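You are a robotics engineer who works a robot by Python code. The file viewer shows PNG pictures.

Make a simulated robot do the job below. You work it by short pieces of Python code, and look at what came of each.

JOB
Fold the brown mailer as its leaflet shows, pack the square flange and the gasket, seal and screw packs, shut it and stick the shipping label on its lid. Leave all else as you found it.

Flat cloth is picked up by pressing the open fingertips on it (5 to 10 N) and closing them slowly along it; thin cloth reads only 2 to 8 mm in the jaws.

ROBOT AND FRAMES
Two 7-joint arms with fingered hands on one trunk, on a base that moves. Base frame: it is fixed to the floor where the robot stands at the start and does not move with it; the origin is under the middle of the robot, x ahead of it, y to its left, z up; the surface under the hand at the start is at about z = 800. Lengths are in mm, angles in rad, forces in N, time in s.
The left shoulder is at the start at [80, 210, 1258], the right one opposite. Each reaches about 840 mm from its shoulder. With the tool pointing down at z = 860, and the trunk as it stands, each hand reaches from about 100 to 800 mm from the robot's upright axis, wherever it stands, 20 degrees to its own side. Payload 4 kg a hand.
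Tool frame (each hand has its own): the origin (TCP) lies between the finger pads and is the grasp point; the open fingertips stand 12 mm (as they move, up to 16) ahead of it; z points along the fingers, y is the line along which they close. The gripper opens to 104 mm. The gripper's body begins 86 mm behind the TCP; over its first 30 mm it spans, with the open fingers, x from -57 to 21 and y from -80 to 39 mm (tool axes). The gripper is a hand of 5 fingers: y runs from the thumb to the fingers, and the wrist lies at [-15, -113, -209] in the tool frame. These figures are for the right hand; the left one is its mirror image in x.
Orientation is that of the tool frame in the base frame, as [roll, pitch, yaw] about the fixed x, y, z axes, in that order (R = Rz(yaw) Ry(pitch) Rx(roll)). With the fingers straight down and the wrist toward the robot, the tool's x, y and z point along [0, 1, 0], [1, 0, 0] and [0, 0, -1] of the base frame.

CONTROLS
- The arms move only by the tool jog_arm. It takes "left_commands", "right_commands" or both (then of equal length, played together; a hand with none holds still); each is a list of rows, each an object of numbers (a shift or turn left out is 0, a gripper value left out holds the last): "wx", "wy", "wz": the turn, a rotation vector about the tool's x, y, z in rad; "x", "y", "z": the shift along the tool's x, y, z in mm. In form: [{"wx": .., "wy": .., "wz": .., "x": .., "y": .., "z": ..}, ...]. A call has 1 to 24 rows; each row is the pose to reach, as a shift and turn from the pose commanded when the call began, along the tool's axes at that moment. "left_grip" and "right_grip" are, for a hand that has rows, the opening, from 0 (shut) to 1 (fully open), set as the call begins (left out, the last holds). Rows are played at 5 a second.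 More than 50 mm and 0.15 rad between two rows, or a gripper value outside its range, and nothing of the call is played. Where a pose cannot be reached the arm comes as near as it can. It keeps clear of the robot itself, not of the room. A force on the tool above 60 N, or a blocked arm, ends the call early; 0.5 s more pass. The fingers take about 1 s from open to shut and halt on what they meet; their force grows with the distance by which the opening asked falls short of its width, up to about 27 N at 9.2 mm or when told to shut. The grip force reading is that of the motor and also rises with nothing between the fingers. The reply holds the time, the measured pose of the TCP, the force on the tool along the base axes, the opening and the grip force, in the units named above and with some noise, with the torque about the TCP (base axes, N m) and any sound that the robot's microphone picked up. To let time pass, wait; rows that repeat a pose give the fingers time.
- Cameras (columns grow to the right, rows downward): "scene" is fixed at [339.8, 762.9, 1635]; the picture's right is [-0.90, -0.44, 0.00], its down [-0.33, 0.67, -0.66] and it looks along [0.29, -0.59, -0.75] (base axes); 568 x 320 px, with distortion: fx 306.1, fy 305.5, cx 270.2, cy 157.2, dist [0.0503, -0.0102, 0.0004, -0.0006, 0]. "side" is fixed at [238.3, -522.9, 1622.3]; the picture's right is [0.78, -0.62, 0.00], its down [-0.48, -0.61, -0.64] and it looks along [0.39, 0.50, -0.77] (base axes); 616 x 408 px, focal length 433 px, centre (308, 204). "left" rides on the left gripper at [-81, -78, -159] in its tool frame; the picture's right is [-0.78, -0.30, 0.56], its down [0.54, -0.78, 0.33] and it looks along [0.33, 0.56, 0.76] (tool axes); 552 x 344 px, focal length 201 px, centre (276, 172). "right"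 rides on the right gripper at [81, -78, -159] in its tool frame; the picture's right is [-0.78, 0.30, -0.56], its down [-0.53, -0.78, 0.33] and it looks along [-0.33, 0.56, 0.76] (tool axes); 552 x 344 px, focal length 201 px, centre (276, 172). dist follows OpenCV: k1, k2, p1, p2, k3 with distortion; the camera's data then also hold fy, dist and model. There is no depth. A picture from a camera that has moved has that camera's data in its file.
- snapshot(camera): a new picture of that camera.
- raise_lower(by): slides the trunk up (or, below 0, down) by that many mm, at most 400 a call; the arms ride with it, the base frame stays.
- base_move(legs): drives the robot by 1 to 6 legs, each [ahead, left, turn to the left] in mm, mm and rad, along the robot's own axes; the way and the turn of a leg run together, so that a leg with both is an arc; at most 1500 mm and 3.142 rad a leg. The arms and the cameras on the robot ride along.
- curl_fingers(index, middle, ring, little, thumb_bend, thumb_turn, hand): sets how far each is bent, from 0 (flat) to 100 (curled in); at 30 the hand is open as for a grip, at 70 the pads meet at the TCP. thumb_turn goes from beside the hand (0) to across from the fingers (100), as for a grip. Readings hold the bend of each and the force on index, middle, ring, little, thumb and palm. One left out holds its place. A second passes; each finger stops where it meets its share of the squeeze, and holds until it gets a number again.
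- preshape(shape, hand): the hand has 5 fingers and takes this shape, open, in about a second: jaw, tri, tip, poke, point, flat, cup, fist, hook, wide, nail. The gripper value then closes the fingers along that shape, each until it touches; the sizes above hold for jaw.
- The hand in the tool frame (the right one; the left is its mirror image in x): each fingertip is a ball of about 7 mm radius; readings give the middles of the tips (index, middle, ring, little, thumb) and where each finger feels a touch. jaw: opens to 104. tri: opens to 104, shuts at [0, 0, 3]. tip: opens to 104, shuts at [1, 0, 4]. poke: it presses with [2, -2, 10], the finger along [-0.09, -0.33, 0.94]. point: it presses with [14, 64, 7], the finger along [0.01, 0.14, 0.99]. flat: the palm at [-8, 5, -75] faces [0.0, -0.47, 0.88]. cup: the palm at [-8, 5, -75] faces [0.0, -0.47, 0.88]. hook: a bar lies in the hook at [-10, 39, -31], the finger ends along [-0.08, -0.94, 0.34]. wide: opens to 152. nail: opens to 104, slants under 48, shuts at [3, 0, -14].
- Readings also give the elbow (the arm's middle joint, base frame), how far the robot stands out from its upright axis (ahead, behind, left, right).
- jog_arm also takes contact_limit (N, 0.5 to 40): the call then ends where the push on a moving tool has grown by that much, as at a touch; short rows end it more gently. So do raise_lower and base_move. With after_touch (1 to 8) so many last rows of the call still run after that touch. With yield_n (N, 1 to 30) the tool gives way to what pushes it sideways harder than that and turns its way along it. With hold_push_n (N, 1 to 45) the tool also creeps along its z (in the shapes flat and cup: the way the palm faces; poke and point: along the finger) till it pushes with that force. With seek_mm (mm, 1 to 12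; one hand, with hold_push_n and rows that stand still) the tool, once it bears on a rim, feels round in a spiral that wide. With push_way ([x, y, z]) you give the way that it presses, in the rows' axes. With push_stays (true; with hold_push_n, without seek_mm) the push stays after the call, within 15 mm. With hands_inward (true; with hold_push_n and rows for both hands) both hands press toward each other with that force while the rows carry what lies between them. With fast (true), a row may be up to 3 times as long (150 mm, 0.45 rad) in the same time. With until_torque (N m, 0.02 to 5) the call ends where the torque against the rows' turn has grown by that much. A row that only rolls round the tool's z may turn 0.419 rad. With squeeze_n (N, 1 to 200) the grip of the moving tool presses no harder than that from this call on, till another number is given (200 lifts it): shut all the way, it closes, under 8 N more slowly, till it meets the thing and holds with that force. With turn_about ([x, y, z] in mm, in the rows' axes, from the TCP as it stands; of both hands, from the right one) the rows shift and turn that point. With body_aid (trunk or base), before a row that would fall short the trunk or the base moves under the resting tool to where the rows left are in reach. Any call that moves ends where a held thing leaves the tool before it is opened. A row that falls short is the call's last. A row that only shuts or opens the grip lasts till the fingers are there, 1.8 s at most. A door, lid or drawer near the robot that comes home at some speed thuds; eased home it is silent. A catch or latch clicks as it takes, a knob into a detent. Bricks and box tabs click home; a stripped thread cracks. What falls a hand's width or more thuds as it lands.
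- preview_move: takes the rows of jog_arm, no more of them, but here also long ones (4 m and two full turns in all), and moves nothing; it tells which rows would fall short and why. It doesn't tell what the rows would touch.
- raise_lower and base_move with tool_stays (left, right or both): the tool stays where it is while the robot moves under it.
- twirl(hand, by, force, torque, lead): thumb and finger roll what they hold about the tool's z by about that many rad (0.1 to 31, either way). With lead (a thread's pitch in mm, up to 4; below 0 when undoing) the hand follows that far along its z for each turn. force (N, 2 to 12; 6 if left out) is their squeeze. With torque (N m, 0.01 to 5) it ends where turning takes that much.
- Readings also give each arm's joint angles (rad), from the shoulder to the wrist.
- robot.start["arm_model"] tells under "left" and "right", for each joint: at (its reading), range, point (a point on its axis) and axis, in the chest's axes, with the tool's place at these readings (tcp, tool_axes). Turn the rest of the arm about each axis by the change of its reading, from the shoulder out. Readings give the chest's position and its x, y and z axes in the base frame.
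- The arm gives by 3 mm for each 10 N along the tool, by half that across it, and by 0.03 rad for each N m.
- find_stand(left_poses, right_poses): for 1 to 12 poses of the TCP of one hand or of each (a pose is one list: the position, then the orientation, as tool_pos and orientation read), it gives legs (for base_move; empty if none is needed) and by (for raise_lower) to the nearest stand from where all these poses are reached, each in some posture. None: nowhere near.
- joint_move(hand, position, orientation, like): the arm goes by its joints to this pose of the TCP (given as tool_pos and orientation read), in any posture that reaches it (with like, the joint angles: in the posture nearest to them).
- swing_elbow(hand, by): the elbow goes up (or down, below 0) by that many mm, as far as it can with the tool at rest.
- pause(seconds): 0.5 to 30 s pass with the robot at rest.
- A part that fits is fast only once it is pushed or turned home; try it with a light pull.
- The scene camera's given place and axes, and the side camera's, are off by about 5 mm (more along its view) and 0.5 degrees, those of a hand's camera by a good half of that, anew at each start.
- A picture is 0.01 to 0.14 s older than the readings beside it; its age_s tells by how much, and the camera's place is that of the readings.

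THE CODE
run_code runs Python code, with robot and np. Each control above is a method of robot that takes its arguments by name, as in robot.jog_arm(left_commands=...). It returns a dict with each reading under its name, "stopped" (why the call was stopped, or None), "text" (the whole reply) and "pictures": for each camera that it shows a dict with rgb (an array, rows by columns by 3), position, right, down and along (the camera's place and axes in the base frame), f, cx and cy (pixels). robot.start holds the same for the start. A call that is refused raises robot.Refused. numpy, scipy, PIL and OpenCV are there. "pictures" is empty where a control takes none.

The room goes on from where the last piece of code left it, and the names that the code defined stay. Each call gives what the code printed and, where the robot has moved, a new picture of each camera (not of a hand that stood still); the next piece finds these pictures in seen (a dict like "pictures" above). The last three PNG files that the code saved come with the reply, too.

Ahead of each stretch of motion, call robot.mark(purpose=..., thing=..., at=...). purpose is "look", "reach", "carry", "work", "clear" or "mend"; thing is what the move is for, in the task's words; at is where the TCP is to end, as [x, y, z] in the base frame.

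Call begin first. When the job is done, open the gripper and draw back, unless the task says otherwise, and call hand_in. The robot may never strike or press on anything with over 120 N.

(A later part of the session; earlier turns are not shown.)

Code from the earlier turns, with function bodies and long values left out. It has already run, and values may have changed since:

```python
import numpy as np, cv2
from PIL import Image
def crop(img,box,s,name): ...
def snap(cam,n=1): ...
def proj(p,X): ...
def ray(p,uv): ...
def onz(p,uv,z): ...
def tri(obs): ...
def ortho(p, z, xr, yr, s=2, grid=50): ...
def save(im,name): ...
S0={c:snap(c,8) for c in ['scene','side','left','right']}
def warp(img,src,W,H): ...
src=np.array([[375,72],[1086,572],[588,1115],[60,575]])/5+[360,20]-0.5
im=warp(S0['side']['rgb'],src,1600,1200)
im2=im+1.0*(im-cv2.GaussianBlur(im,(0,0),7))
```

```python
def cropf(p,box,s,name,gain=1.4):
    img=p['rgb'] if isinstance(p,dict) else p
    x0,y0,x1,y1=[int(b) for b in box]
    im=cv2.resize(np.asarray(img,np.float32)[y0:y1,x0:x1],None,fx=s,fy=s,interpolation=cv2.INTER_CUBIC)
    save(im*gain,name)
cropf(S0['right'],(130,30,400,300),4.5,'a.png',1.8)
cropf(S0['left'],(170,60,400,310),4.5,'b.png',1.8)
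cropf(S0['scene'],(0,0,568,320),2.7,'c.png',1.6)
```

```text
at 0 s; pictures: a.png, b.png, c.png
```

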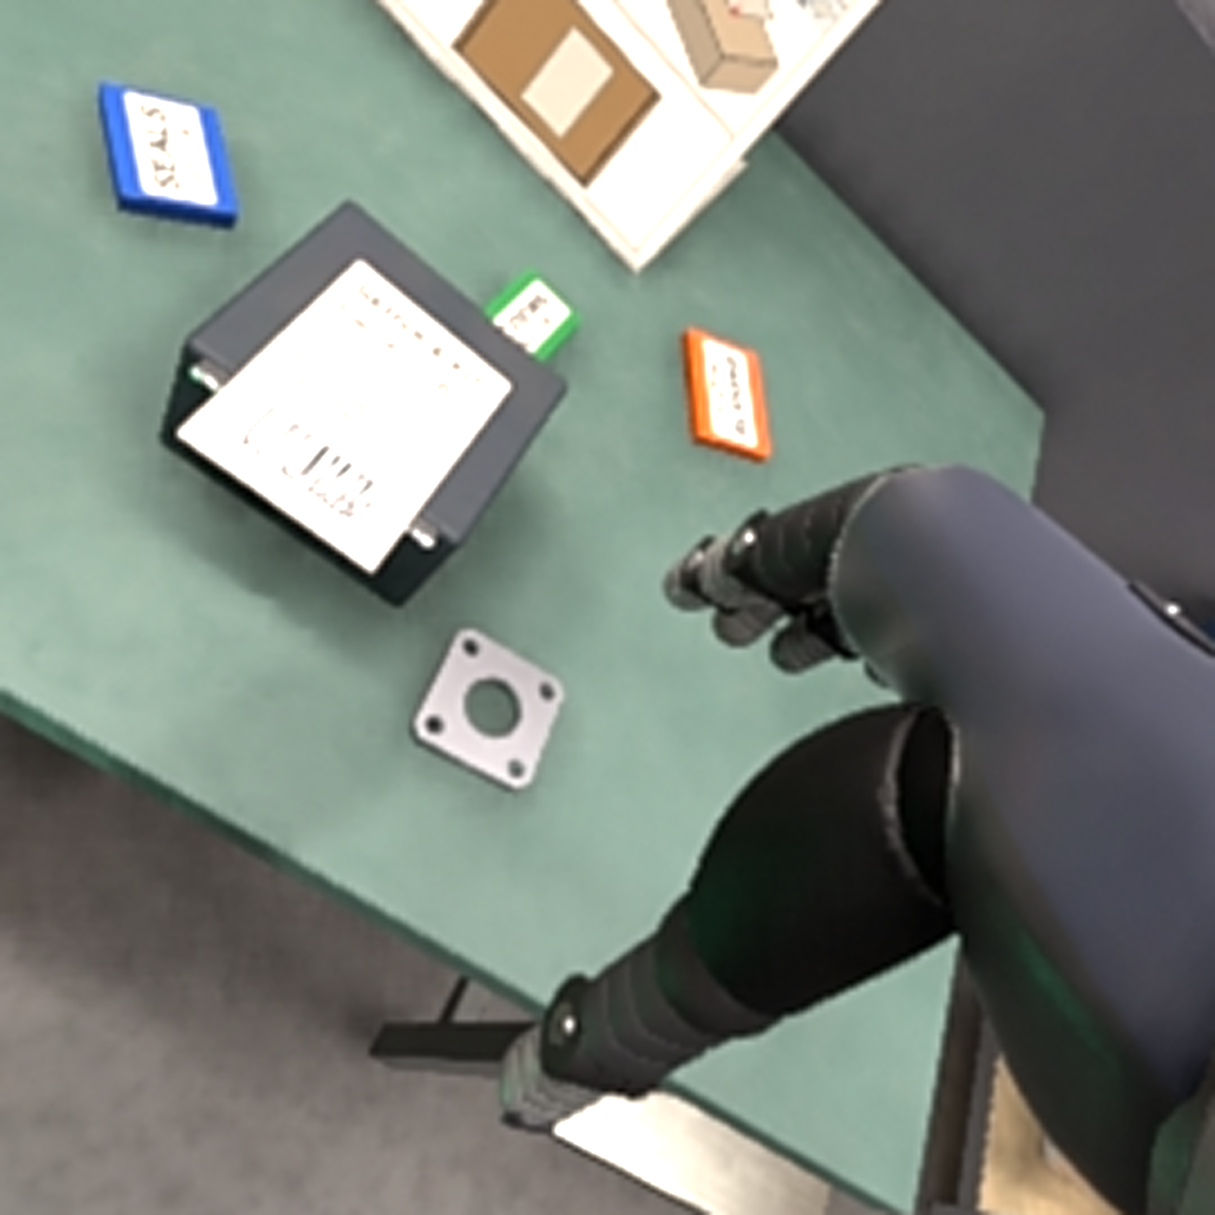

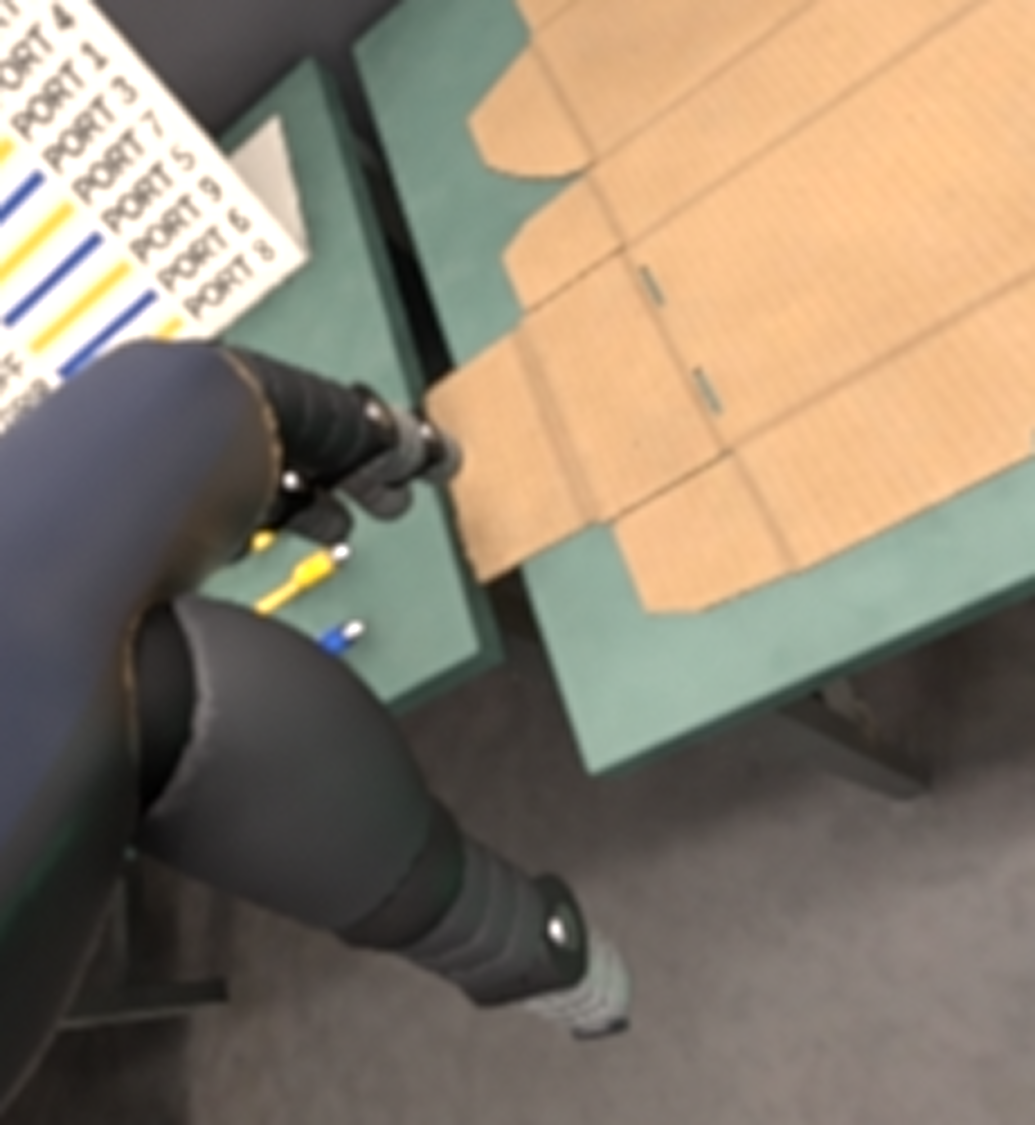

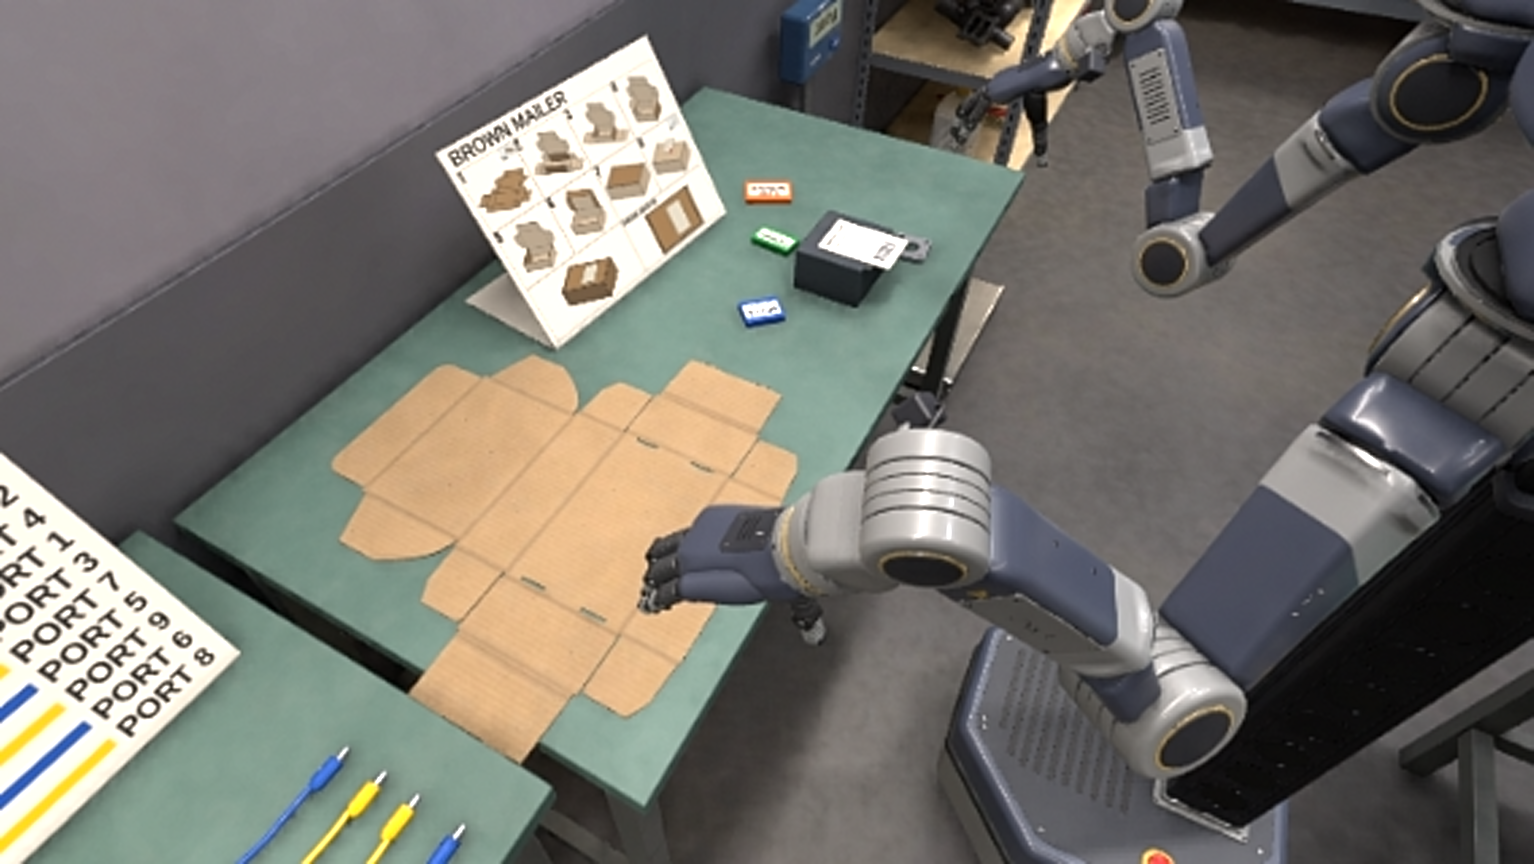

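```python
sc,sd,lf,rt=S0['scene'],S0['side'],S0['left'],S0['right']
def sc27(u,v): return np.array([(u+.5)/2.7-.5,(v+.5)/2.7-.5])
def l45(u,v): return np.array([(u+.5)/4.5-.5+170,(v+.5)/4.5-.5+60])
def r45(u,v): return np.array([(u+.5)/4.5-.5+130,(v+.5)/4.5-.5+30])
def sd5(u,v): return np.array([(u+.5)/5-.5+160,(v+.5)/5-.5+50])
print('other table corner',tri([(sc,sc27(552,791)),(lf,l45(480,652)),(sd,sd5(72,200))]))
print('table corner',tri([(sc,sc27(645,805)),(lf,l45(590,772))]))
print('foot',onz(lf,l45(920,790),0),onz(lf,l45(930,770),30))
for uv in [(945,740),(990,632),(1000,862),(1285,810)]:
    print('base',onz(sc,sc27(*uv),250),onz(sc,sc27(*uv),300))
save(ortho(sc,0,(-400,900),(-700,800),0.8,100)*1.5,'a.png')
save(ortho(sd,0,(-400,900),(-700,800),0.8,100)*1.5,'b.png')
save(ortho(lf,0,(-400,900),(-700,800),0.8,100)*1.5,'c.png')
```

```text
other table corner (array([606.60575517, 601.33497944, 824.58273674]), [1.239919353023664, 1.478532871132677, 0.33090421384258256])
table corner (array([526.21147364, 571.48716949, 808.13994731]), [1.1098803777895916, 1.29865430728849])
foot [577.34336833 523.76412609   0.        ] [587.84040941 499.22188593  30.        ]
base [252.17538239 134.3712535  250.        ] [255.33872598 157.06182197 300.        ]
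base [234.47777077 -92.34264114 250.        ] [238.28001731 -61.46745554 300.        ]
base [127.641111   274.35430071 250.        ] [135.30027666 291.99132956 300.        ]
base [-245.90066996    0.89389484  250.        ] [-224.75624144   28.40314052  300.        ]
at 0 s; pictures: a.png, b.png, c.png
```

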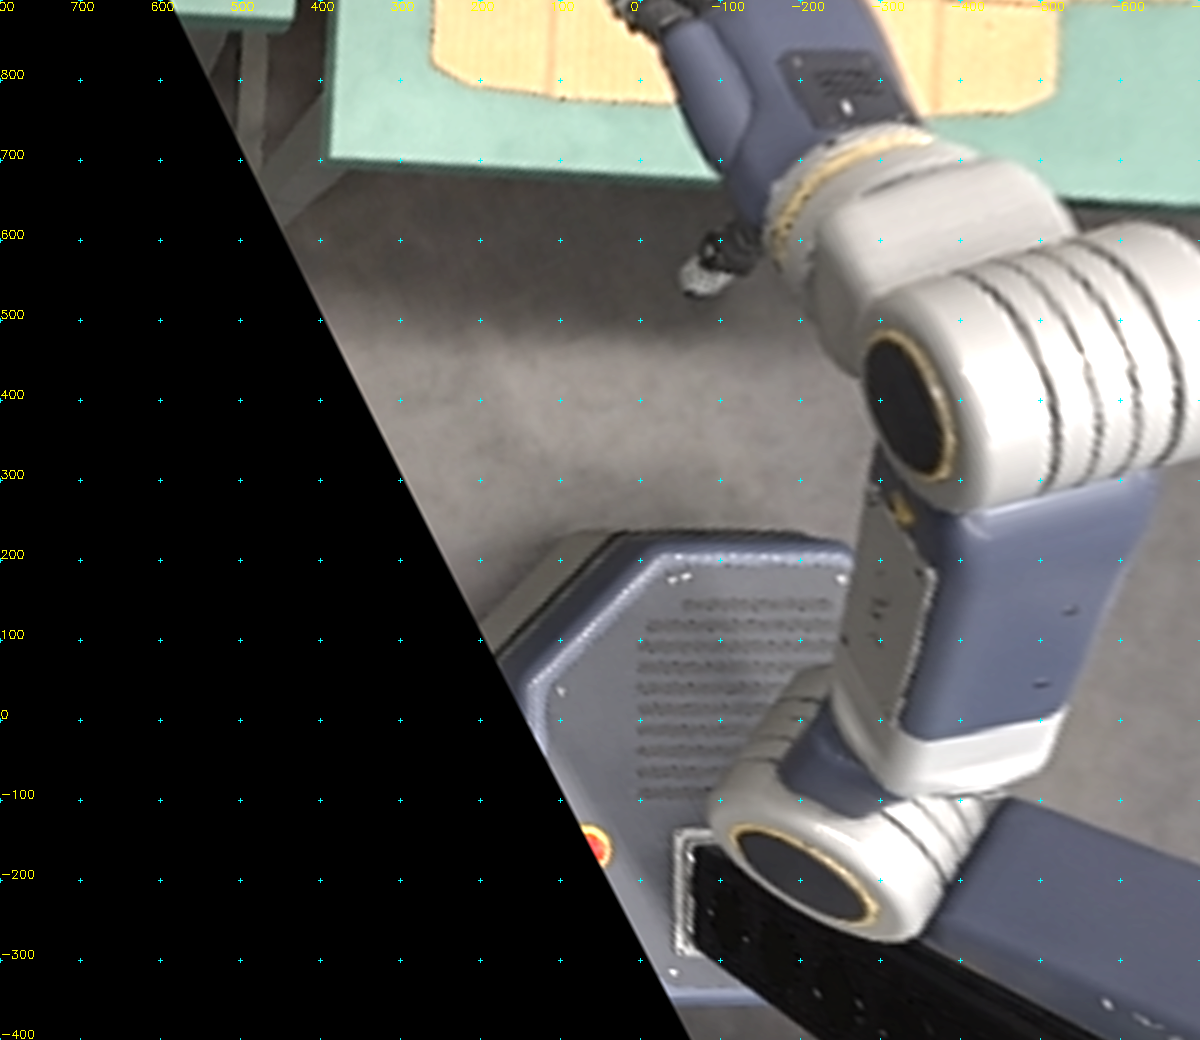

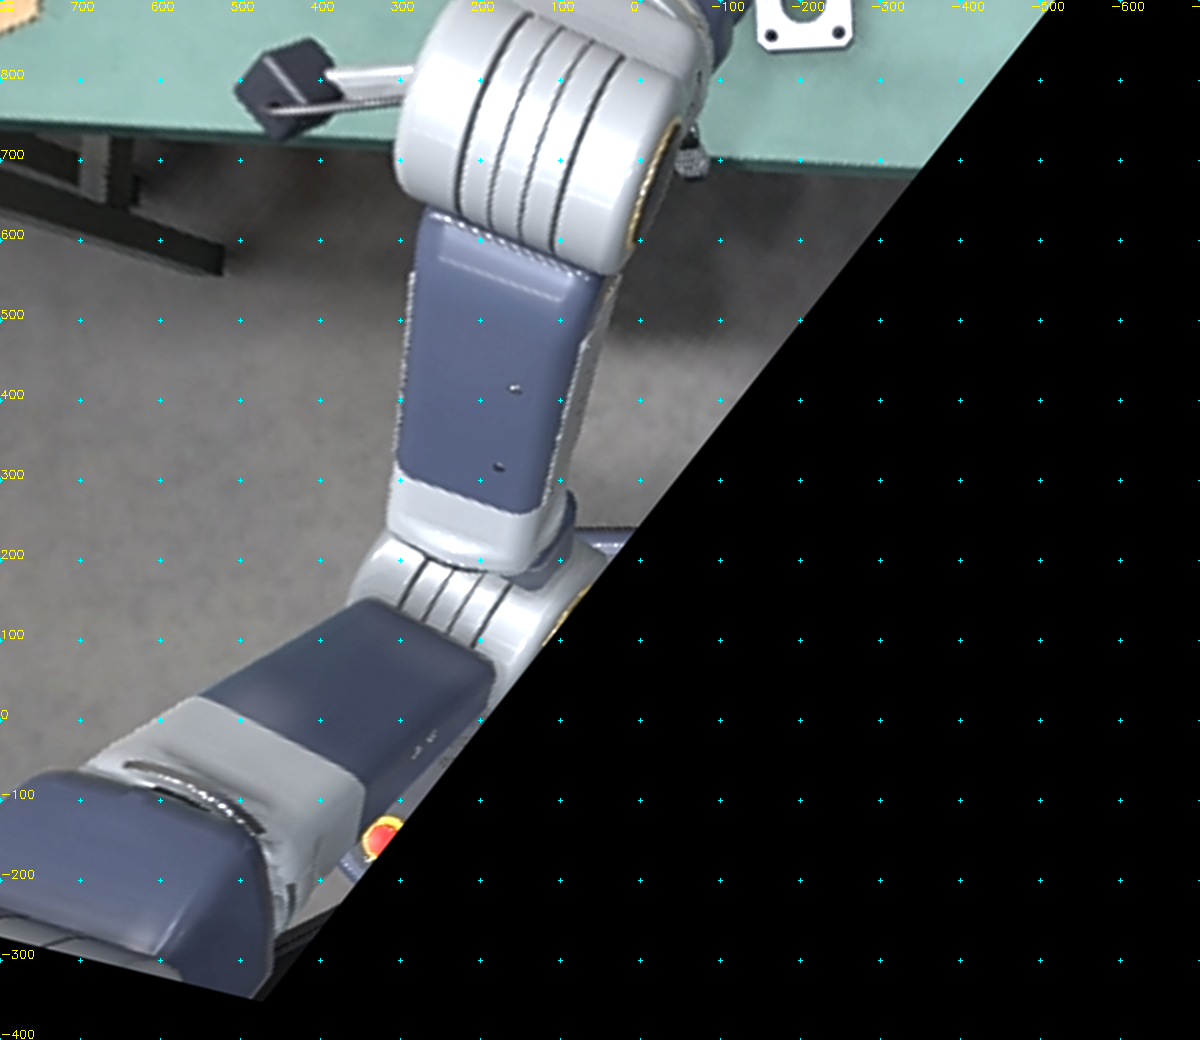

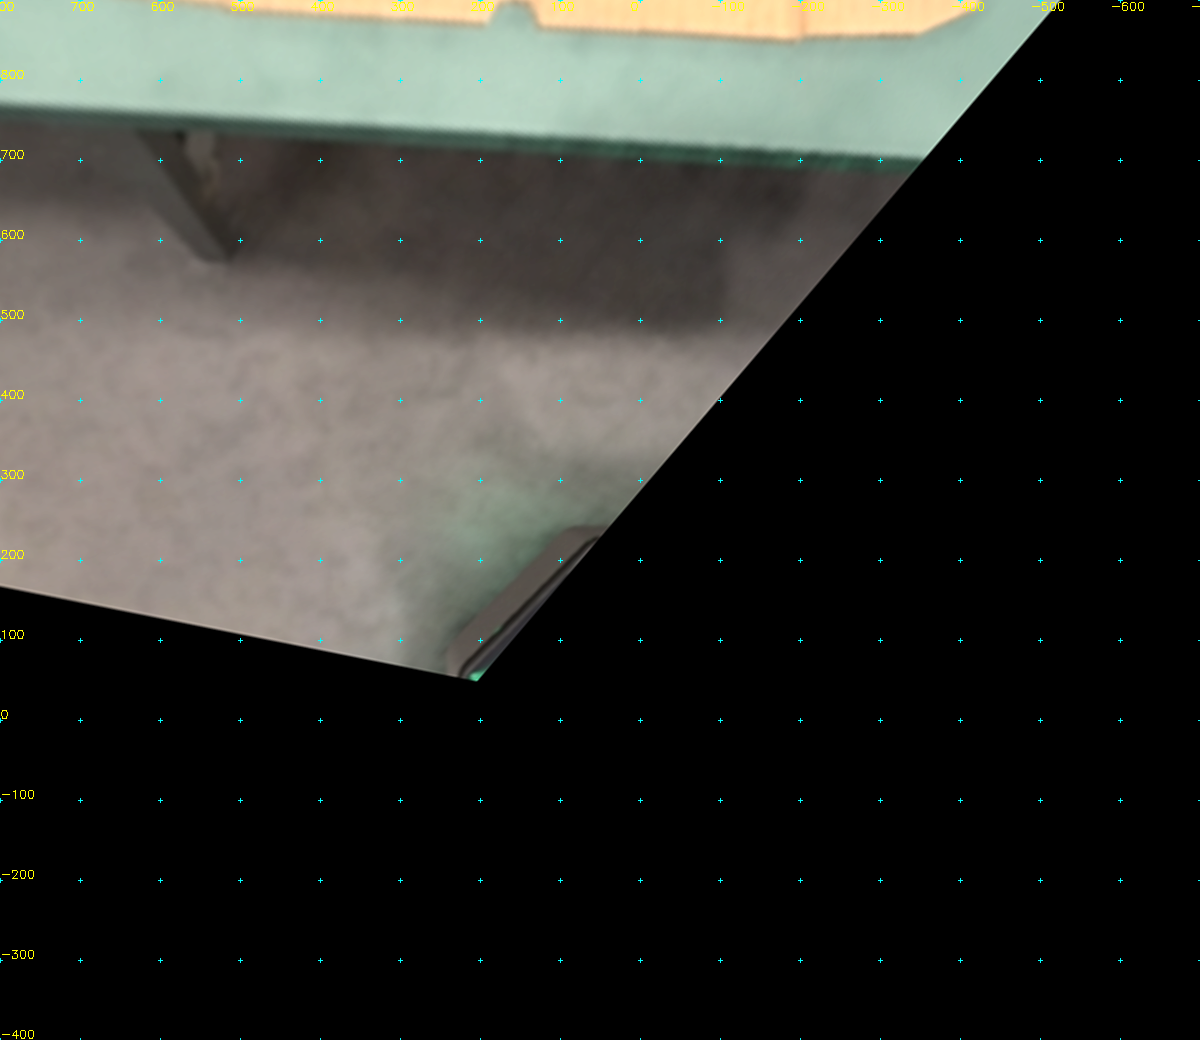

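```python
from scipy.spatial.transform import Rotation as Rot, Slerp
from scipy.optimize import least_squares
from scipy.ndimage import map_coordinates, gaussian_filter
np.set_printoptions(precision=1,suppress=True,linewidth=160)
rad=np.radians
def Rz(a): return Rot.from_euler('z',a,degrees=True).as_matrix()
def Ry(a): return Rot.from_euler('y',a,degrees=True).as_matrix()
def Rx(a): return Rot.from_euler('x',a,degrees=True).as_matrix()
R0=np.array([[0,1,0],[1,0,0],[0,0,-1.]]).T
def rpy(R): return Rot.from_matrix(R).as_euler('xyz')
def fromrpy(o): return Rot.from_euler('xyz',o).as_matrix()
# crease-line fit: sample darkness along model lines, per camera, on plane z
def darkness(p,s1=0.6,s2=2.5):
    g=np.asarray(p['rgb'],float)[...,0]
    return gaussian_filter(g,s2)-gaussian_filter(g,s1)
def profile(p,org,th,z,axis,rng,span,D=None,chan=None):
    c,s=np.cos(rad(th)),np.sin(rad(th))
    a=np.arange(rng[0],rng[1],0.25); b=np.arange(span[0],span[1],1.0)
    A,B=np.meshgrid(a,b,indexing='ij')
    U,V=(A,B) if axis=='U' else (B,A)
    X=np.stack([org[0]+c*U-s*V,org[1]+s*U+c*V,np.full_like(U,z)],-1)
    uv=proj(p,X); img=np.asarray(p['rgb'],float)
    g=img[...,0] if chan is None else chan(img)
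    return a,map_coordinates(g,[uv[...,1],uv[...,0]],order=3).mean(1)
from scipy.signal import find_peaks
def lines(p,org,th,z,axis,rng,span):
    a,v=profile(p,org,th,z,axis,rng,span)
    d=gaussian_filter(v,24)-gaussian_filter(v,2)
    pk,_=find_peaks(d,height=1.5,distance=16)
    a2,w=profile(p,org,th,z,axis,rng,span,chan=lambda im:im[...,0])
    gr=np.abs(np.gradient(gaussian_filter(w,3)))
    pe,_=find_peaks(gr,height=gr.max()*0.55,distance=24)
    return [round(float(a[i]),1) for i in pk],[round(float(a[i]),1) for i in pe]
for nm,p,org in [('side',sd,(707,308)),('scene',sc,(709,305)),('left',lf,(714,305))]:
    print(nm)
    for span in [(-100,-50),(40,100)]:
        print(' U',span,lines(p,org,-2.55,809,'U',(-175,400),span))
    for span in [(-20,20),(-140,-95),(95,135),(200,260),(330,360)]:
        print(' V',span,lines(p,org,-2.55,809,'V',(-305,305),span))
```

```text
side
 U (-100, -50) ([-157.2, -78.8, 78.2, 154.5, 307.8, 382.0], [-155.0, 378.2])
 U (40, 100) ([-156.8, -78.2, 79.0, 155.0, 308.2, 382.5], [-154.5])
 V (-20, 20) ([-292.2, -286.2, -237.0, -210.2, -202.8, -126.2, 124.8, 201.2, 208.5, 288.2, 302.0], [-284.0, 283.8])
 V (-140, -95) ([-205.0, -198.8, -152.8, -122.0, 122.2, 201.5, 257.5, 269.5], [-196.5, 253.2])
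 V (95, 135) ([-207.8, -200.8, -123.8, 120.2, 199.2, 254.2, 264.5, 300.2], [-198.2, 249.5])
 V (200, 260) ([-200.5, -194.0, -187.0, -117.0, 110.5, 182.5, 252.2, 262.0, 298.8], [-184.2, 247.5])
 V (330, 360) ([-292.8, -286.0, -276.8, -242.8, -151.8, -116.0, 109.8, 250.5, 259.8, 297.0], [-113.2, 245.8])
scene
 U (-100, -50) ([-158.0, -141.8, -135.8, -129.5, -117.2, -77.5, 79.5, 155.5, 308.2, 383.2], [-161.0, -74.0, 379.0])
 U (40, 100) ([-155.2, -107.2, -99.2, -89.2, -76.5, -64.0, 80.0, 156.0, 309.0, 383.5], [-152.5, 379.2])
 V (-20, 20) ([-287.0, -207.0, -201.5, -123.8, 126.5, 202.8, 210.0, 285.2, 291.0], [283.5])
 V (-140, -95) ([-199.0, -120.5, -82.5, -72.0, -27.0, 0.8, 46.2, 73.2, 83.2, 123.2, 146.0, 199.8, 261.2, 267.0, 284.2], [197.5, 259.0])
 V (95, 135) ([-200.0, -121.0, 123.0, 199.2, 258.8, 264.8, 281.2], [196.5, 256.5, 283.8])
 V (200, 260) ([-202.2, -185.0, -113.5, 113.8, 183.5, 257.8, 263.2, 279.8], [255.2, 282.5])
 V (330, 360) ([-254.0, -210.5, -113.5, 111.0, 256.5, 263.0, 278.2], [108.2, 254.0, 281.0])
left
 U (-100, -50) ([-157.5, -78.5, 80.5, 157.8, 313.0, 393.2], [-155.0])
 U (40, 100) ([-156.5, -77.0, 81.8, 158.8, 314.2], [-153.8])
 V (-20, 20) ([-288.2, -209.8, -202.8, -125.8, 126.2, 202.8, 210.0, 290.8], [-285.5, 285.5])
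 V (-140, -95) ([-260.5, -198.8, -121.5, 123.5, 202.5, 261.5, 280.5, 294.2], [-196.2, 258.0])
 V (95, 135) ([-264.8, -202.2, -124.0, 121.8, 201.0, 259.5, 275.5, 291.0], [-199.2, 197.0, 255.5])
 V (200, 260) ([-220.5, -188.5, -117.0, 112.0, 184.2, 258.0, 273.2, 289.2], [-185.8, 179.8, 253.8, 293.2])
 V (330, 360) ([-165.8, -118.2, 111.8, 257.0, 287.2], [-114.5, 107.5, 252.0])
at 0 s; pictures: none, as the robot has not moved
```

```python
AM=robot.start['arm_model']
ST=dict(robot.start)
def rotm(ax,a):
    ax=np.asarray(ax,float); ax=ax/np.linalg.norm(ax)
    K=np.array([[0,-ax[2],ax[1]],[ax[2],0,-ax[0]],[-ax[1],ax[0],0]])
    return np.eye(3)+np.sin(a)*K+(1-np.cos(a))*K@K
def fk(h,q,full=False):
    m=AM[h]; R=np.eye(3); t=np.zeros(3); pts=[];axs=[]
    for i in range(7):
        p=np.array(m['point'][i]); Ri=rotm(m['axis'][i],q[i]-m['at'][i])
        pts.append(R@p+t); axs.append(R@np.array(m['axis'][i]))
        t=R@(p-Ri@p)+t; R=R@Ri
    P=R@np.array(m['tcp'])+t; Rt=R@np.array(m['tool_axes']).T
    return (P,Rt,np.array(pts),np.array(axs)) if full else (P,Rt)
def chest(stand=None):
    if stand is None: return np.array(ST['chest position']),np.array(ST['chest axes']).T
    return np.array([stand[0]+3,stand[1],stand[3]]),Rz(stand[2])
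def ik(h,P,R,stand=None,q0=None,it=120):
    c,Rc=chest(stand); Pc=Rc.T@(np.asarray(P)-c); Rt=Rc.T@R
    rg=np.array(AM[h]['range']); q=np.array(ST[h+'_joint angles'] if q0 is None else q0,float)
    mid=rg.mean(1); half=(rg[:,1]-rg[:,0])/2
    for k in range(it):
        p,r,pts,axs=fk(h,q,True)
        e=np.r_[(Pc-p)/300,Rot.from_matrix(Rt@r.T).as_rotvec()]
        J=np.r_[np.cross(axs,p-pts).T/300,axs.T]
        Ji=J.T@np.linalg.inv(J@J.T+1e-3*np.eye(6))
        n=np.linalg.norm(e); e2=e*min(1,0.3/max(n,1e-9))
        g=-((q-mid)/half)**7*0.15 if k<it-15 else np.zeros(7)
        q=np.clip(q+Ji@e2+(np.eye(7)-Ji@J)@g,rg[:,0]+.02,rg[:,1]-.02)
    p,r,pts,axs=fk(h,q,True)
    return dict(q=q,err=np.linalg.norm(Pc-p),aerr=np.degrees(np.linalg.norm(Rot.from_matrix(Rt@r.T).as_rotvec())),margin=np.min(np.minimum(q-rg[:,0],rg[:,1]-q)),elbow=Rc@pts[3]+c,wrist=Rc@pts[5]+c)
BOX=dict(c=np.array([709.,305.5,806.]),th=-2.55)
def B(u,v,z=0): return BOX['c']+Rz(BOX['th'])@np.array([u,v,z],float)
def toB(P): return (np.asarray(P)-BOX['c'])@Rz(BOX['th'])
def O(yaw=0,pitch=0,roll=0):
    "yaw about z (box frame); pitch>0: fingers point forward; roll>0: fingers point left"
    return Rz(BOX['th']+yaw)@Rx(roll)@Ry(-pitch)@R0
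def show(h,P,R,stand):
    s=ik(h,P,R,stand); print(h,np.round(toB(P)),'err %.1f %.1f margin %.2f'%(s['err'],s['aerr'],s['margin']),np.round(s['q'],2).tolist(),'elbow',s['elbow'].round(),'wrist',s['wrist'].round())
for stand in [(200,328,-2.55,1258),(260,325,-2.55,1258),(260,325,-2.55,1190)]:
    print(stand)
    show('left',B(-135,50,10),O(0,10),stand)
    show('left',B(-40,50,80),O(0,0),stand)
    show('right',B(0,-60,15),O(70,0),stand)
    show('left',B(195,145,10),O(-50,10),stand)
    show('left',B(0,290,10),O(-90,0),stand)
    show('left',B(0,90,40),O(-90,-20),stand)
    show('left',B(0,60,10),O(-70,0),stand)
```

```text
(200, 328, -2.55, 1258)
left [-135.   50.   10.] err 0.0 0.0 margin 0.57 [0.64, -0.58, -0.88, 1.85, -0.68, -0.68, 0.33] elbow [ 136.  448. 1014.] wrist [ 429.  383. 1002.]
left [-40.  50.  80.] err 0.0 0.0 margin 0.57 [0.28, 0.31, -0.92, 1.76, -0.14, -1.43, 0.66] elbow [364. 568. 969.] wrist [ 559.  377. 1095.]
right [  0. -60.  15.] err 0.0 0.0 margin 0.64 [0.02, 0.44, -0.17, 1.23, 0.64, -1.37, -1.11] elbow [382. 104. 979.] wrist [ 677.  135. 1030.]
left [195. 145.  10.] err 26.7 3.4 margin 0.02 [0.11, 1.13, -0.39, 0.05, 1.33, -0.85, -1.53] elbow [ 552.  558. 1114.] wrist [ 837.  562. 1018.]
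left [  0. 290.  10.] err 0.0 0.0 margin 0.52 [0.8, 0.9, -1.1, 0.79, 1.44, -1.49, -1.76] elbow [ 444.  705. 1066.] wrist [ 742.  708. 1025.]
left [ 0. 90. 40.] err 0.0 0.0 margin 0.62 [0.38, 0.92, -1.22, 1.13, 1.09, -1.39, -0.96] elbow [ 504.  629. 1071.] wrist [ 730.  430. 1081.]
left [-0. 60. 10.] err 0.0 0.0 margin 0.83 [0.46, 0.57, -0.91, 1.22, 0.95, -1.18, -0.94] elbow [ 422.  609. 1000.] wrist [ 692.  478. 1025.]
(260, 325, -2.55, 1258)
left [-135.   50.   10.] err 0.0 0.0 margin 0.40 [0.41, -0.75, -0.72, 1.94, -0.84, -0.59, 0.49] elbow [ 144.  466. 1048.] wrist [ 429.  383. 1002.]
left [-40.  50.  80.] err 0.0 0.0 margin 0.56 [0.45, 0.08, -1.09, 1.94, -0.3, -1.45, 0.61] elbow [356. 553. 959.] wrist [ 559.  377. 1095.]
right [  0. -60.  15.] err 0.0 0.0 margin 0.59 [0.01, 0.25, -0.15, 1.48, 0.6, -1.42, -1.08] elbow [385. 106. 963.] wrist [ 677.  135. 1030.]
left [195. 145.  10.] err 0.0 0.0 margin 0.68 [0.35, 0.77, -0.6, 0.72, 1.15, -0.93, -1.14] elbow [ 535.  601. 1032.] wrist [ 832.  568. 1002.]
left [  0. 290.  10.] err 0.0 0.0 margin 0.53 [1.09, 0.83, -1.32, 1.1, 1.45, -1.48, -1.67] elbow [ 443.  728. 1052.] wrist [ 742.  708. 1025.]
left [ 0. 90. 40.] err 0.0 0.0 margin 0.60 [0.56, 0.84, -1.37, 1.41, 1.04, -1.41, -0.82] elbow [ 533.  656. 1056.] wrist [ 730.  430. 1081.]
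left [-0. 60. 10.] err 0.0 0.0 margin 0.74 [0.64, 0.37, -0.99, 1.47, 0.81, -1.26, -0.92] elbow [421. 599. 975.] wrist [ 692.  478. 1025.]
(260, 325, -2.55, 1190)
left [-135.   50.   10.] err 0.0 0.0 margin 0.42 [0.19, -0.61, -0.79, 2.14, -0.83, -0.95, 0.57] elbow [165. 519. 953.] wrist [ 429.  383. 1002.]
left [-40.  50.  80.] err 0.0 0.0 margin 0.28 [0.15, 0.27, -0.83, 2.05, -0.21, -1.73, 0.63] elbow [414. 552. 898.] wrist [ 559.  377. 1095.]
right [  0. -60.  15.] err 0.0 0.0 margin 0.43 [0.14, 0.33, -0.32, 1.63, 0.65, -1.57, -0.91] elbow [409.  90. 901.] wrist [ 677.  135. 1030.]
left [195. 145.  10.] err 0.0 0.0 margin 0.89 [0.41, 0.8, -0.63, 0.92, 1.07, -1.07, -0.95] elbow [537. 614. 971.] wrist [ 832.  568. 1002.]
left [  0. 290.  10.] err 0.0 0.0 margin 0.54 [1.15, 1.02, -1.44, 1.26, 1.65, -1.47, -1.53] elbow [ 447.  766. 1031.] wrist [ 742.  708. 1025.]
left [ 0. 90. 40.] err 0.0 0.0 margin 0.62 [0.58, 1.11, -1.48, 1.52, 1.29, -1.39, -0.67] elbow [ 571.  684. 1056.] wrist [ 730.  430. 1081.]
left [-0. 60. 10.] err 0.0 0.0 margin 0.65 [0.69, 0.52, -1.1, 1.62, 0.91, -1.36, -0.72] elbow [452. 630. 926.] wrist [ 692.  478. 1025.]
at 0 s; pictures: none, as the robot has not moved
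```

```python
LOG=[]
CMD={h:None for h in('left','right')}
def meas(h): return np.array(ST[h+'_tool_pos'],float),fromrpy(ST[h+'_orientation'])
def upd(r):
    ST.update({k:v for k,v in r.items() if k!='pictures'}); ST['stopped']=r.get('stopped'); LOG.append({k:v for k,v in r.items() if k!='pictures'}); return r
def rep(hs=('left','right'),tips=False):
    print('t',ST['time_s'],'stopped:',ST['stopped'],{k:ST[k] for k in LOG[-1] if 'sound' in k or 'heard' in k})
    for h in hs:
        P,R=meas(h); Rb=Rz(-BOX['th'])
        print(' ',h,'box',toB(P),'F',Rb@np.array(ST[h+'_force']),'w',ST[h+'_grip_width'],'gf',ST[h+'_grip_force'],'ff',ST[h+'_finger forces'],'q',np.round(ST[h+'_joint angles'],2).tolist())
        if tips: print('    tips tool',ST[h+'_fingertips'],'\n    tips box',np.round([toB(P+R@np.array(t)) for t in ST[h+'_fingertips']],1).tolist())
def mark(purpose,thing,at): robot.mark(purpose=purpose,thing=thing,at=[float(round(a,1)) for a in at])
mark('reach','brown mailer',[755,775,1066])
r=upd(robot.base_move(legs=[[253,330,-0.0445]]))
print(r['text'])
```

```text
time_s: 3.2
left_tool_pos: [759.2, 781.5, 1066.0]
left_orientation: [-3.14, 0.002, 1.528]
left_force: [0.1, 0.3, -0.5]
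left_torque: [-0.02, 0.0, 0.0]
left_grip_width: 103.8
left_grip_force: 0.0
left_shape: jaw
left_bend: [30.0, 30.0, 30.0, 30.0, 30.0, 97.0]
left_finger forces: [0.0, 0.0, 0.0, 0.0, 0.0, 0.0]
left_fingertips: [[-6.7, 57.9, 2.6], [10.7, 59.1, 3.6], [28.1, 60.3, -0.3], [42.7, 56.9, -19.0], [0.5, -59.3, 2.6]]
left_joint angles: [1.03, 0.869, -0.358, 1.567, 0.696, -1.773, -0.354]
left_elbow: [463.2, 718.1, 1050.6]
right_tool_pos: [722.8, -46.4, 1011.3]
right_orientation: [-3.139, 0.002, 1.532]
right_force: [0.4, -0.1, -0.9]
right_torque: [0.03, 0.01, -0.01]
right_grip_width: 103.7
right_grip_force: 0.2
right_shape: jaw
right_bend: [30.0, 30.0, 30.0, 30.0, 30.0, 97.0]
right_finger forces: [0.1, 0.0, 0.0, 0.0, 0.0, 0.0]
right_fingertips: [[5.7, 58.2, 3.9], [-10.7, 59.0, 4.0], [-28.1, 58.6, -0.1], [-42.5, 56.7, -18.9], [0.2, -59.2, 2.0]]
right_joint angles: [0.311, 0.531, 0.258, 1.876, 0.209, -1.829, -0.459]
right_elbow: [462.1, 70.5, 990.6]
trunk travel left (down, up): [-633.0, 207.0]
robot x, y, heading: [262.4, 322.5, -0.036]
stands out: [554.0, 270.0, 537.0, 416.0]
chest position: [266.7, 326.9, 1258.4]
chest axes: [[0.9992, -0.0403, -0.0023], [0.0403, 0.9992, -0.0006], [0.0023, 0.0005, 1.0]]
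at 3 s; pictures: scene, right, left, side
```

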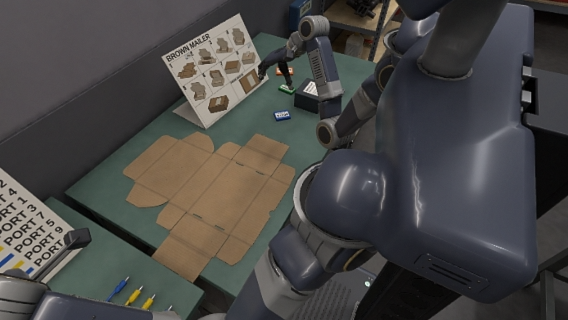

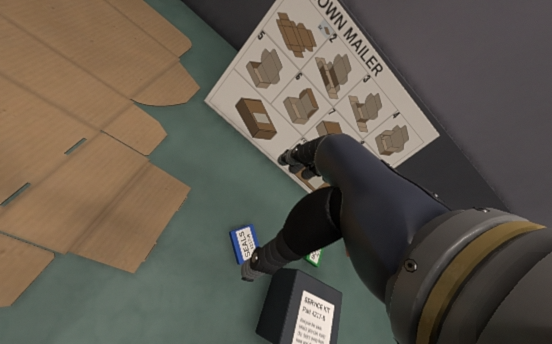

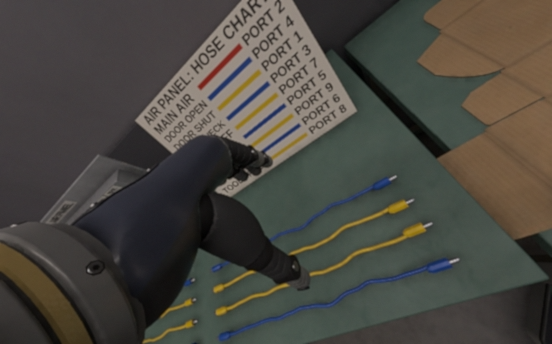

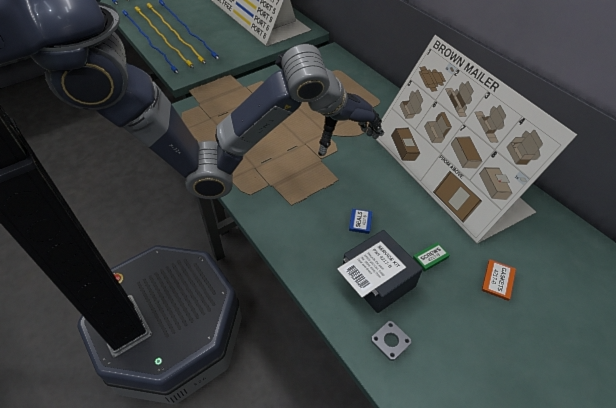

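```python
S1={c:snap(c,8) for c in ['scene','side','left','right']}
mark('reach','front wall of the brown mailer',B(-175,50,40))
r=upd(robot.preshape(shape='nail',hand='left'))
rep(('left',),True); print(r['left_bend'])
src=np.array([[277,-8],[440,133],[0,0],[0,0]])
cropf(S1['right'],(195,0,450,200),5.5,'a.png',1.4)
cropf(S1['right'],(0,60,220,320),5,'b.png',1.5)
```

```text
t 4.1 stopped: None {}
  left box [ 28.9 477.7 260. ] F [-0.8 -0.6  0.3] w 101.3 gf 0.0 ff [0.0, 0.0, 0.0, 0.0, 0.1, 0.1] q [1.03, 0.87, -0.36, 1.57, 0.7, -1.77, -0.35]
    tips tool [[-0.2, 55.9, 2.8], [9.7, -3.4, -43.3], [24.8, -7.9, -51.3], [36.9, -9.0, -55.9], [0.5, -59.3, 2.6]] 
    tips box [[84.8, 477.7, 257.0], [25.6, 487.4, 303.3], [21.0, 502.5, 311.3], [19.9, 514.6, 315.9], [-30.4, 477.9, 257.6]]
[31.0, 90.0, 92.0, 93.0, 30.0, 97.0]
at 4 s; pictures: scene, side, a.png, b.png
```

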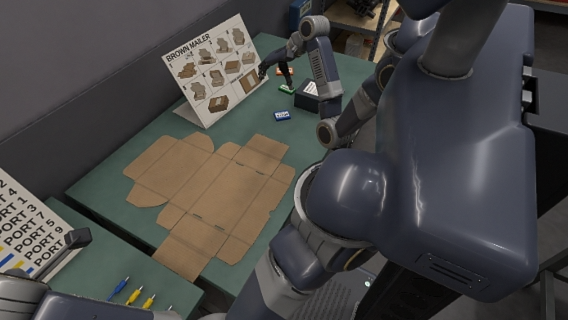

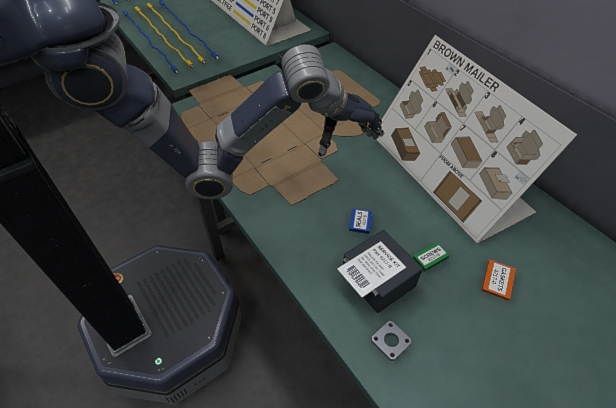

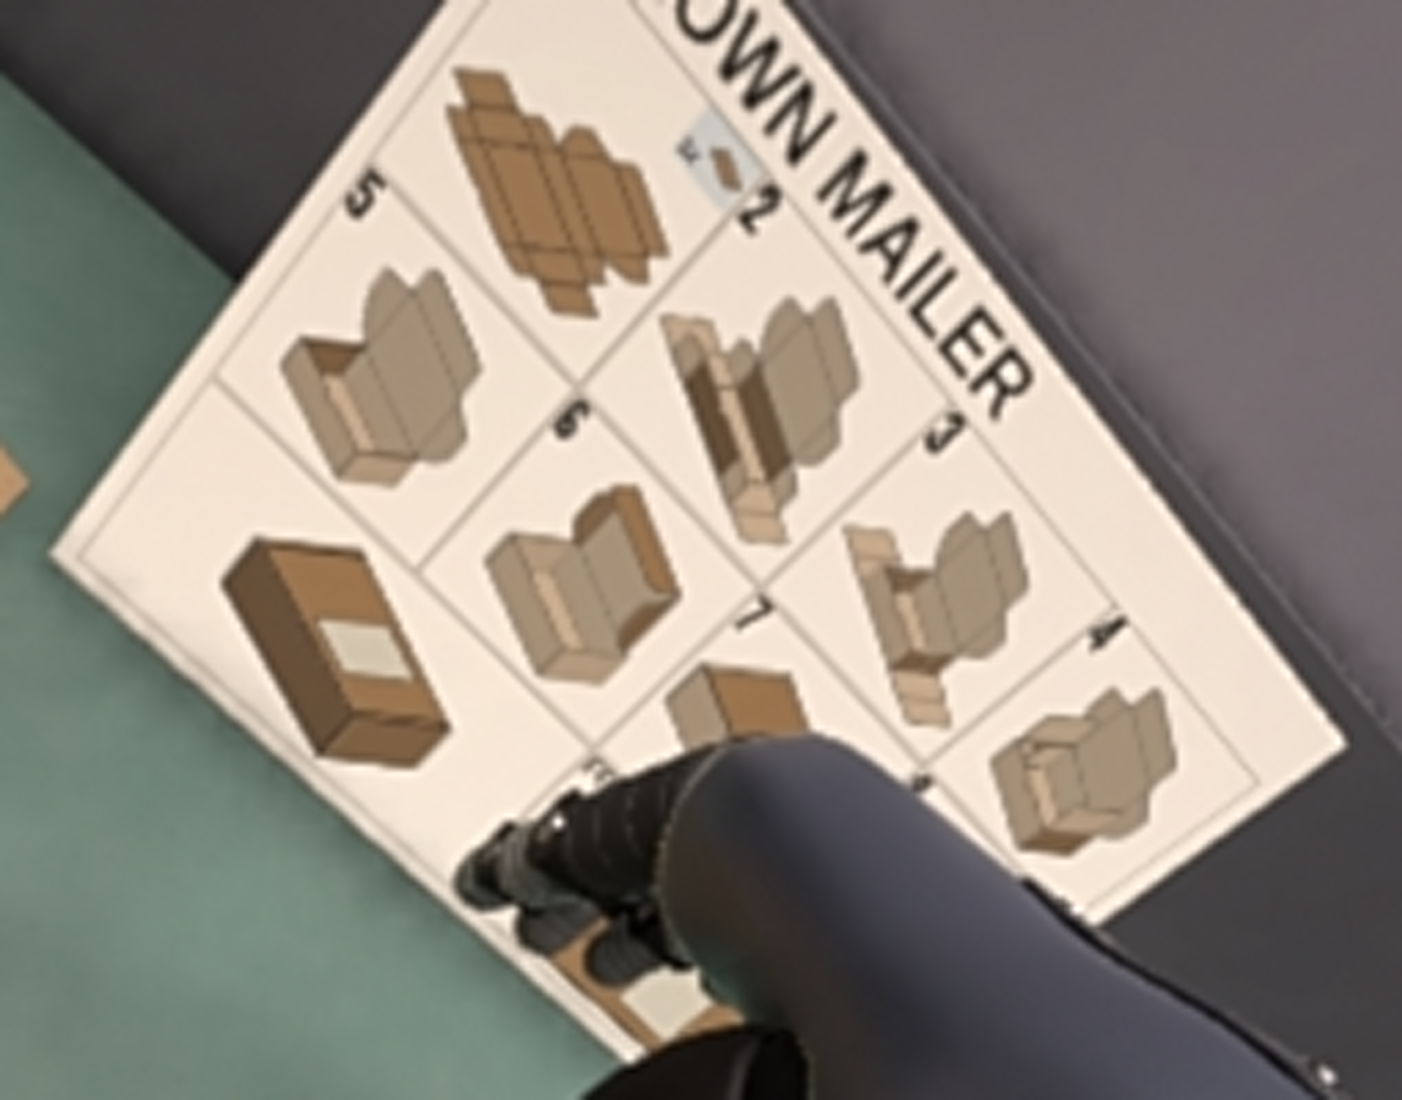

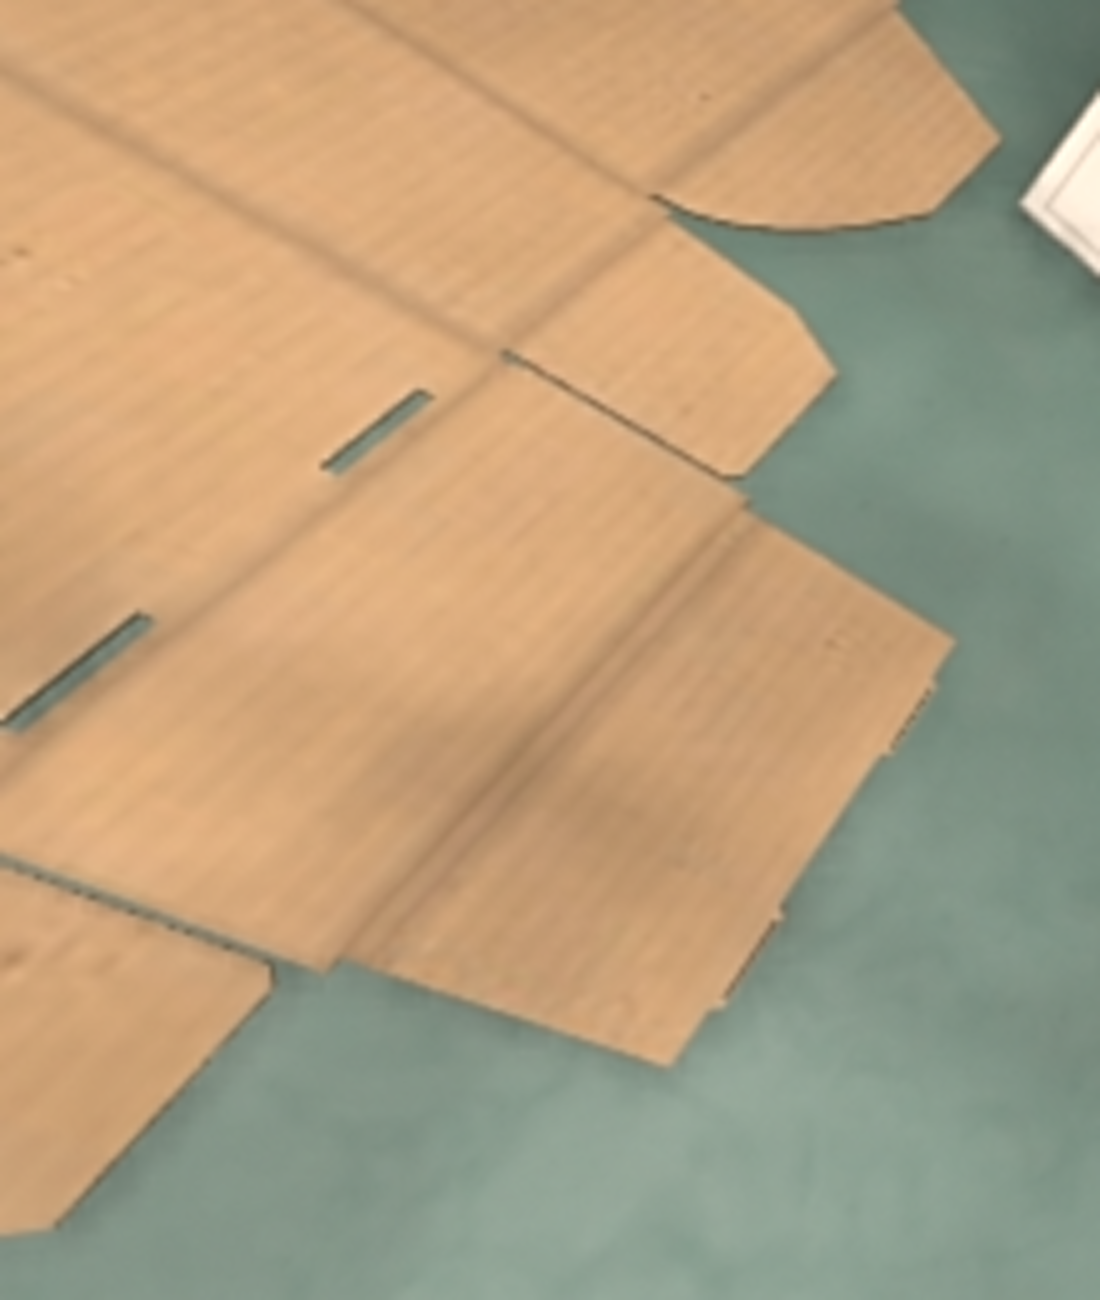

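```python
from scipy.interpolate import PchipInterpolator
def cur(h):
    return CMD[h] if CMD[h] is not None else meas(h)
def _dense(start,wps,smooth,step,astep):
    pts=[start]+list(wps); Ps=np.array([p for p,_ in pts],float); Rs=Rot.from_matrix(np.array([r for _,r in pts]))
    seg=np.maximum(np.linalg.norm(np.diff(Ps,axis=0),axis=1)/step,(Rs[:-1].inv()*Rs[1:]).magnitude()/astep)+1e-6
    s=np.r_[0,np.cumsum(seg)]
    ss=np.linspace(0,s[-1],600)
    Pd=PchipInterpolator(s,Ps)(ss) if smooth and len(pts)>2 else np.stack([np.interp(ss,s,Ps[:,i]) for i in range(3)],1)
    Rd=Slerp(s,Rs)(np.clip(ss,0,s[-1]))
    c=np.r_[0,np.cumsum(np.maximum(np.linalg.norm(np.diff(Pd,axis=0),axis=1)/step,(Rd[:-1].inv()*Rd[1:]).magnitude()/astep)+1e-9)]
    return Pd,Rd,c
def plan(paths,step=42,astep=0.13,smooth=True,n=None,ease=True):
    D={h:_dense(cur(h),w,smooth,step,astep) for h,w in paths.items()}
    L=max(d[2][-1] for d in D.values())
    if n is None: n=int(np.ceil(L+(1.2 if ease and L>1.5 else 0)-1e-3)); n=max(n,1)
    w=np.ones(n)
    if ease and n>=3 and L>1.5: w[0]=0.5; w[-1]=0.35
    f=np.cumsum(w)/w.sum()
    out={}
    for h,(Pd,Rd,c) in D.items():
        t=np.interp(f*c[-1],c,np.arange(len(c))); sl=Slerp(np.arange(len(c)),Rd)
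        out[h]=[(np.array([np.interp(x,np.arange(len(c)),Pd[:,i]) for i in range(3)]),sl([min(x,len(c)-1)]).as_matrix()[0]) for x in t]
    return out
def torows(h,poses):
    P0,R0_=cur(h); rows=[]
    for P,R in poses:
        d=R0_.T@(P-P0); w=Rot.from_matrix(R0_.T@R).as_rotvec()
        rows.append(dict(x=float(d[0]),y=float(d[1]),z=float(d[2]),wx=float(w[0]),wy=float(w[1]),wz=float(w[2])))
    return rows
def play(poses,grip=None,**kw):
    n=len(next(iter(poses.values()))); r=None
    k=int(np.ceil(n/24)); cuts=np.linspace(0,n,k+1).round().astype(int)
    for a,b in zip(cuts[:-1],cuts[1:]):
        args={h+'_commands':torows(h,p[a:b]) for h,p in poses.items()}
        if grip and a==0:
            for h,g in grip.items(): args[h+'_grip']=float(g)
        r=upd(robot.jog_arm(**args,**kw))
        for h in poses: CMD[h]=None
        if r.get('stopped'): break
    return r
def go(left=None,right=None,grip=None,step=42,astep=0.13,smooth=True,n=None,ease=True,**kw):
    paths={h:w for h,w in(('left',left),('right',right)) if w is not None}
    return play(plan(paths,step,astep,smooth,n,ease),grip,**kw)
def preview(left=None,right=None,**kw):
    paths={h:w for h,w in(('left',left),('right',right)) if w is not None}
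    pl=plan(paths,**kw); n=len(next(iter(pl.values())))
    idx=np.unique(np.linspace(0,n-1,min(n,24)).round().astype(int))
    r=robot.preview_move(**{h+'_commands':torows(h,[p[i] for i in idx]) for h,p in pl.items()})
    print(n,'rows;',r['text'])
def at(P,R,off): return (np.asarray(P,float)-R@np.asarray(off,float),R)
Lw=[(B(-120,250,170),O(0,5)),(B(-160,60,45),O(0,10))]
Rw=[(B(0,-150,130),O(50,0)),(B(0,-60,40),O(75,0))]
preview(left=Lw,right=Rw)
```

```text
14 rows; every row is in reach
left fingertips at the last pose, as now bent (base frame): [[606.0, 369.0, 858.0], [541.0, 381.0, 893.0], [535.0, 398.0, 900.0], [534.0, 410.0, 905.0], [493.0, 375.0, 839.0]]
right fingertips at the last pose, as now bent (base frame): [[717.0, 303.0, 844.0], [734.0, 299.0, 843.0], [750.0, 294.0, 847.0], [763.0, 288.0, 866.0], [687.0, 190.0, 844.0]]
at 4 s; pictures: scene, side
```

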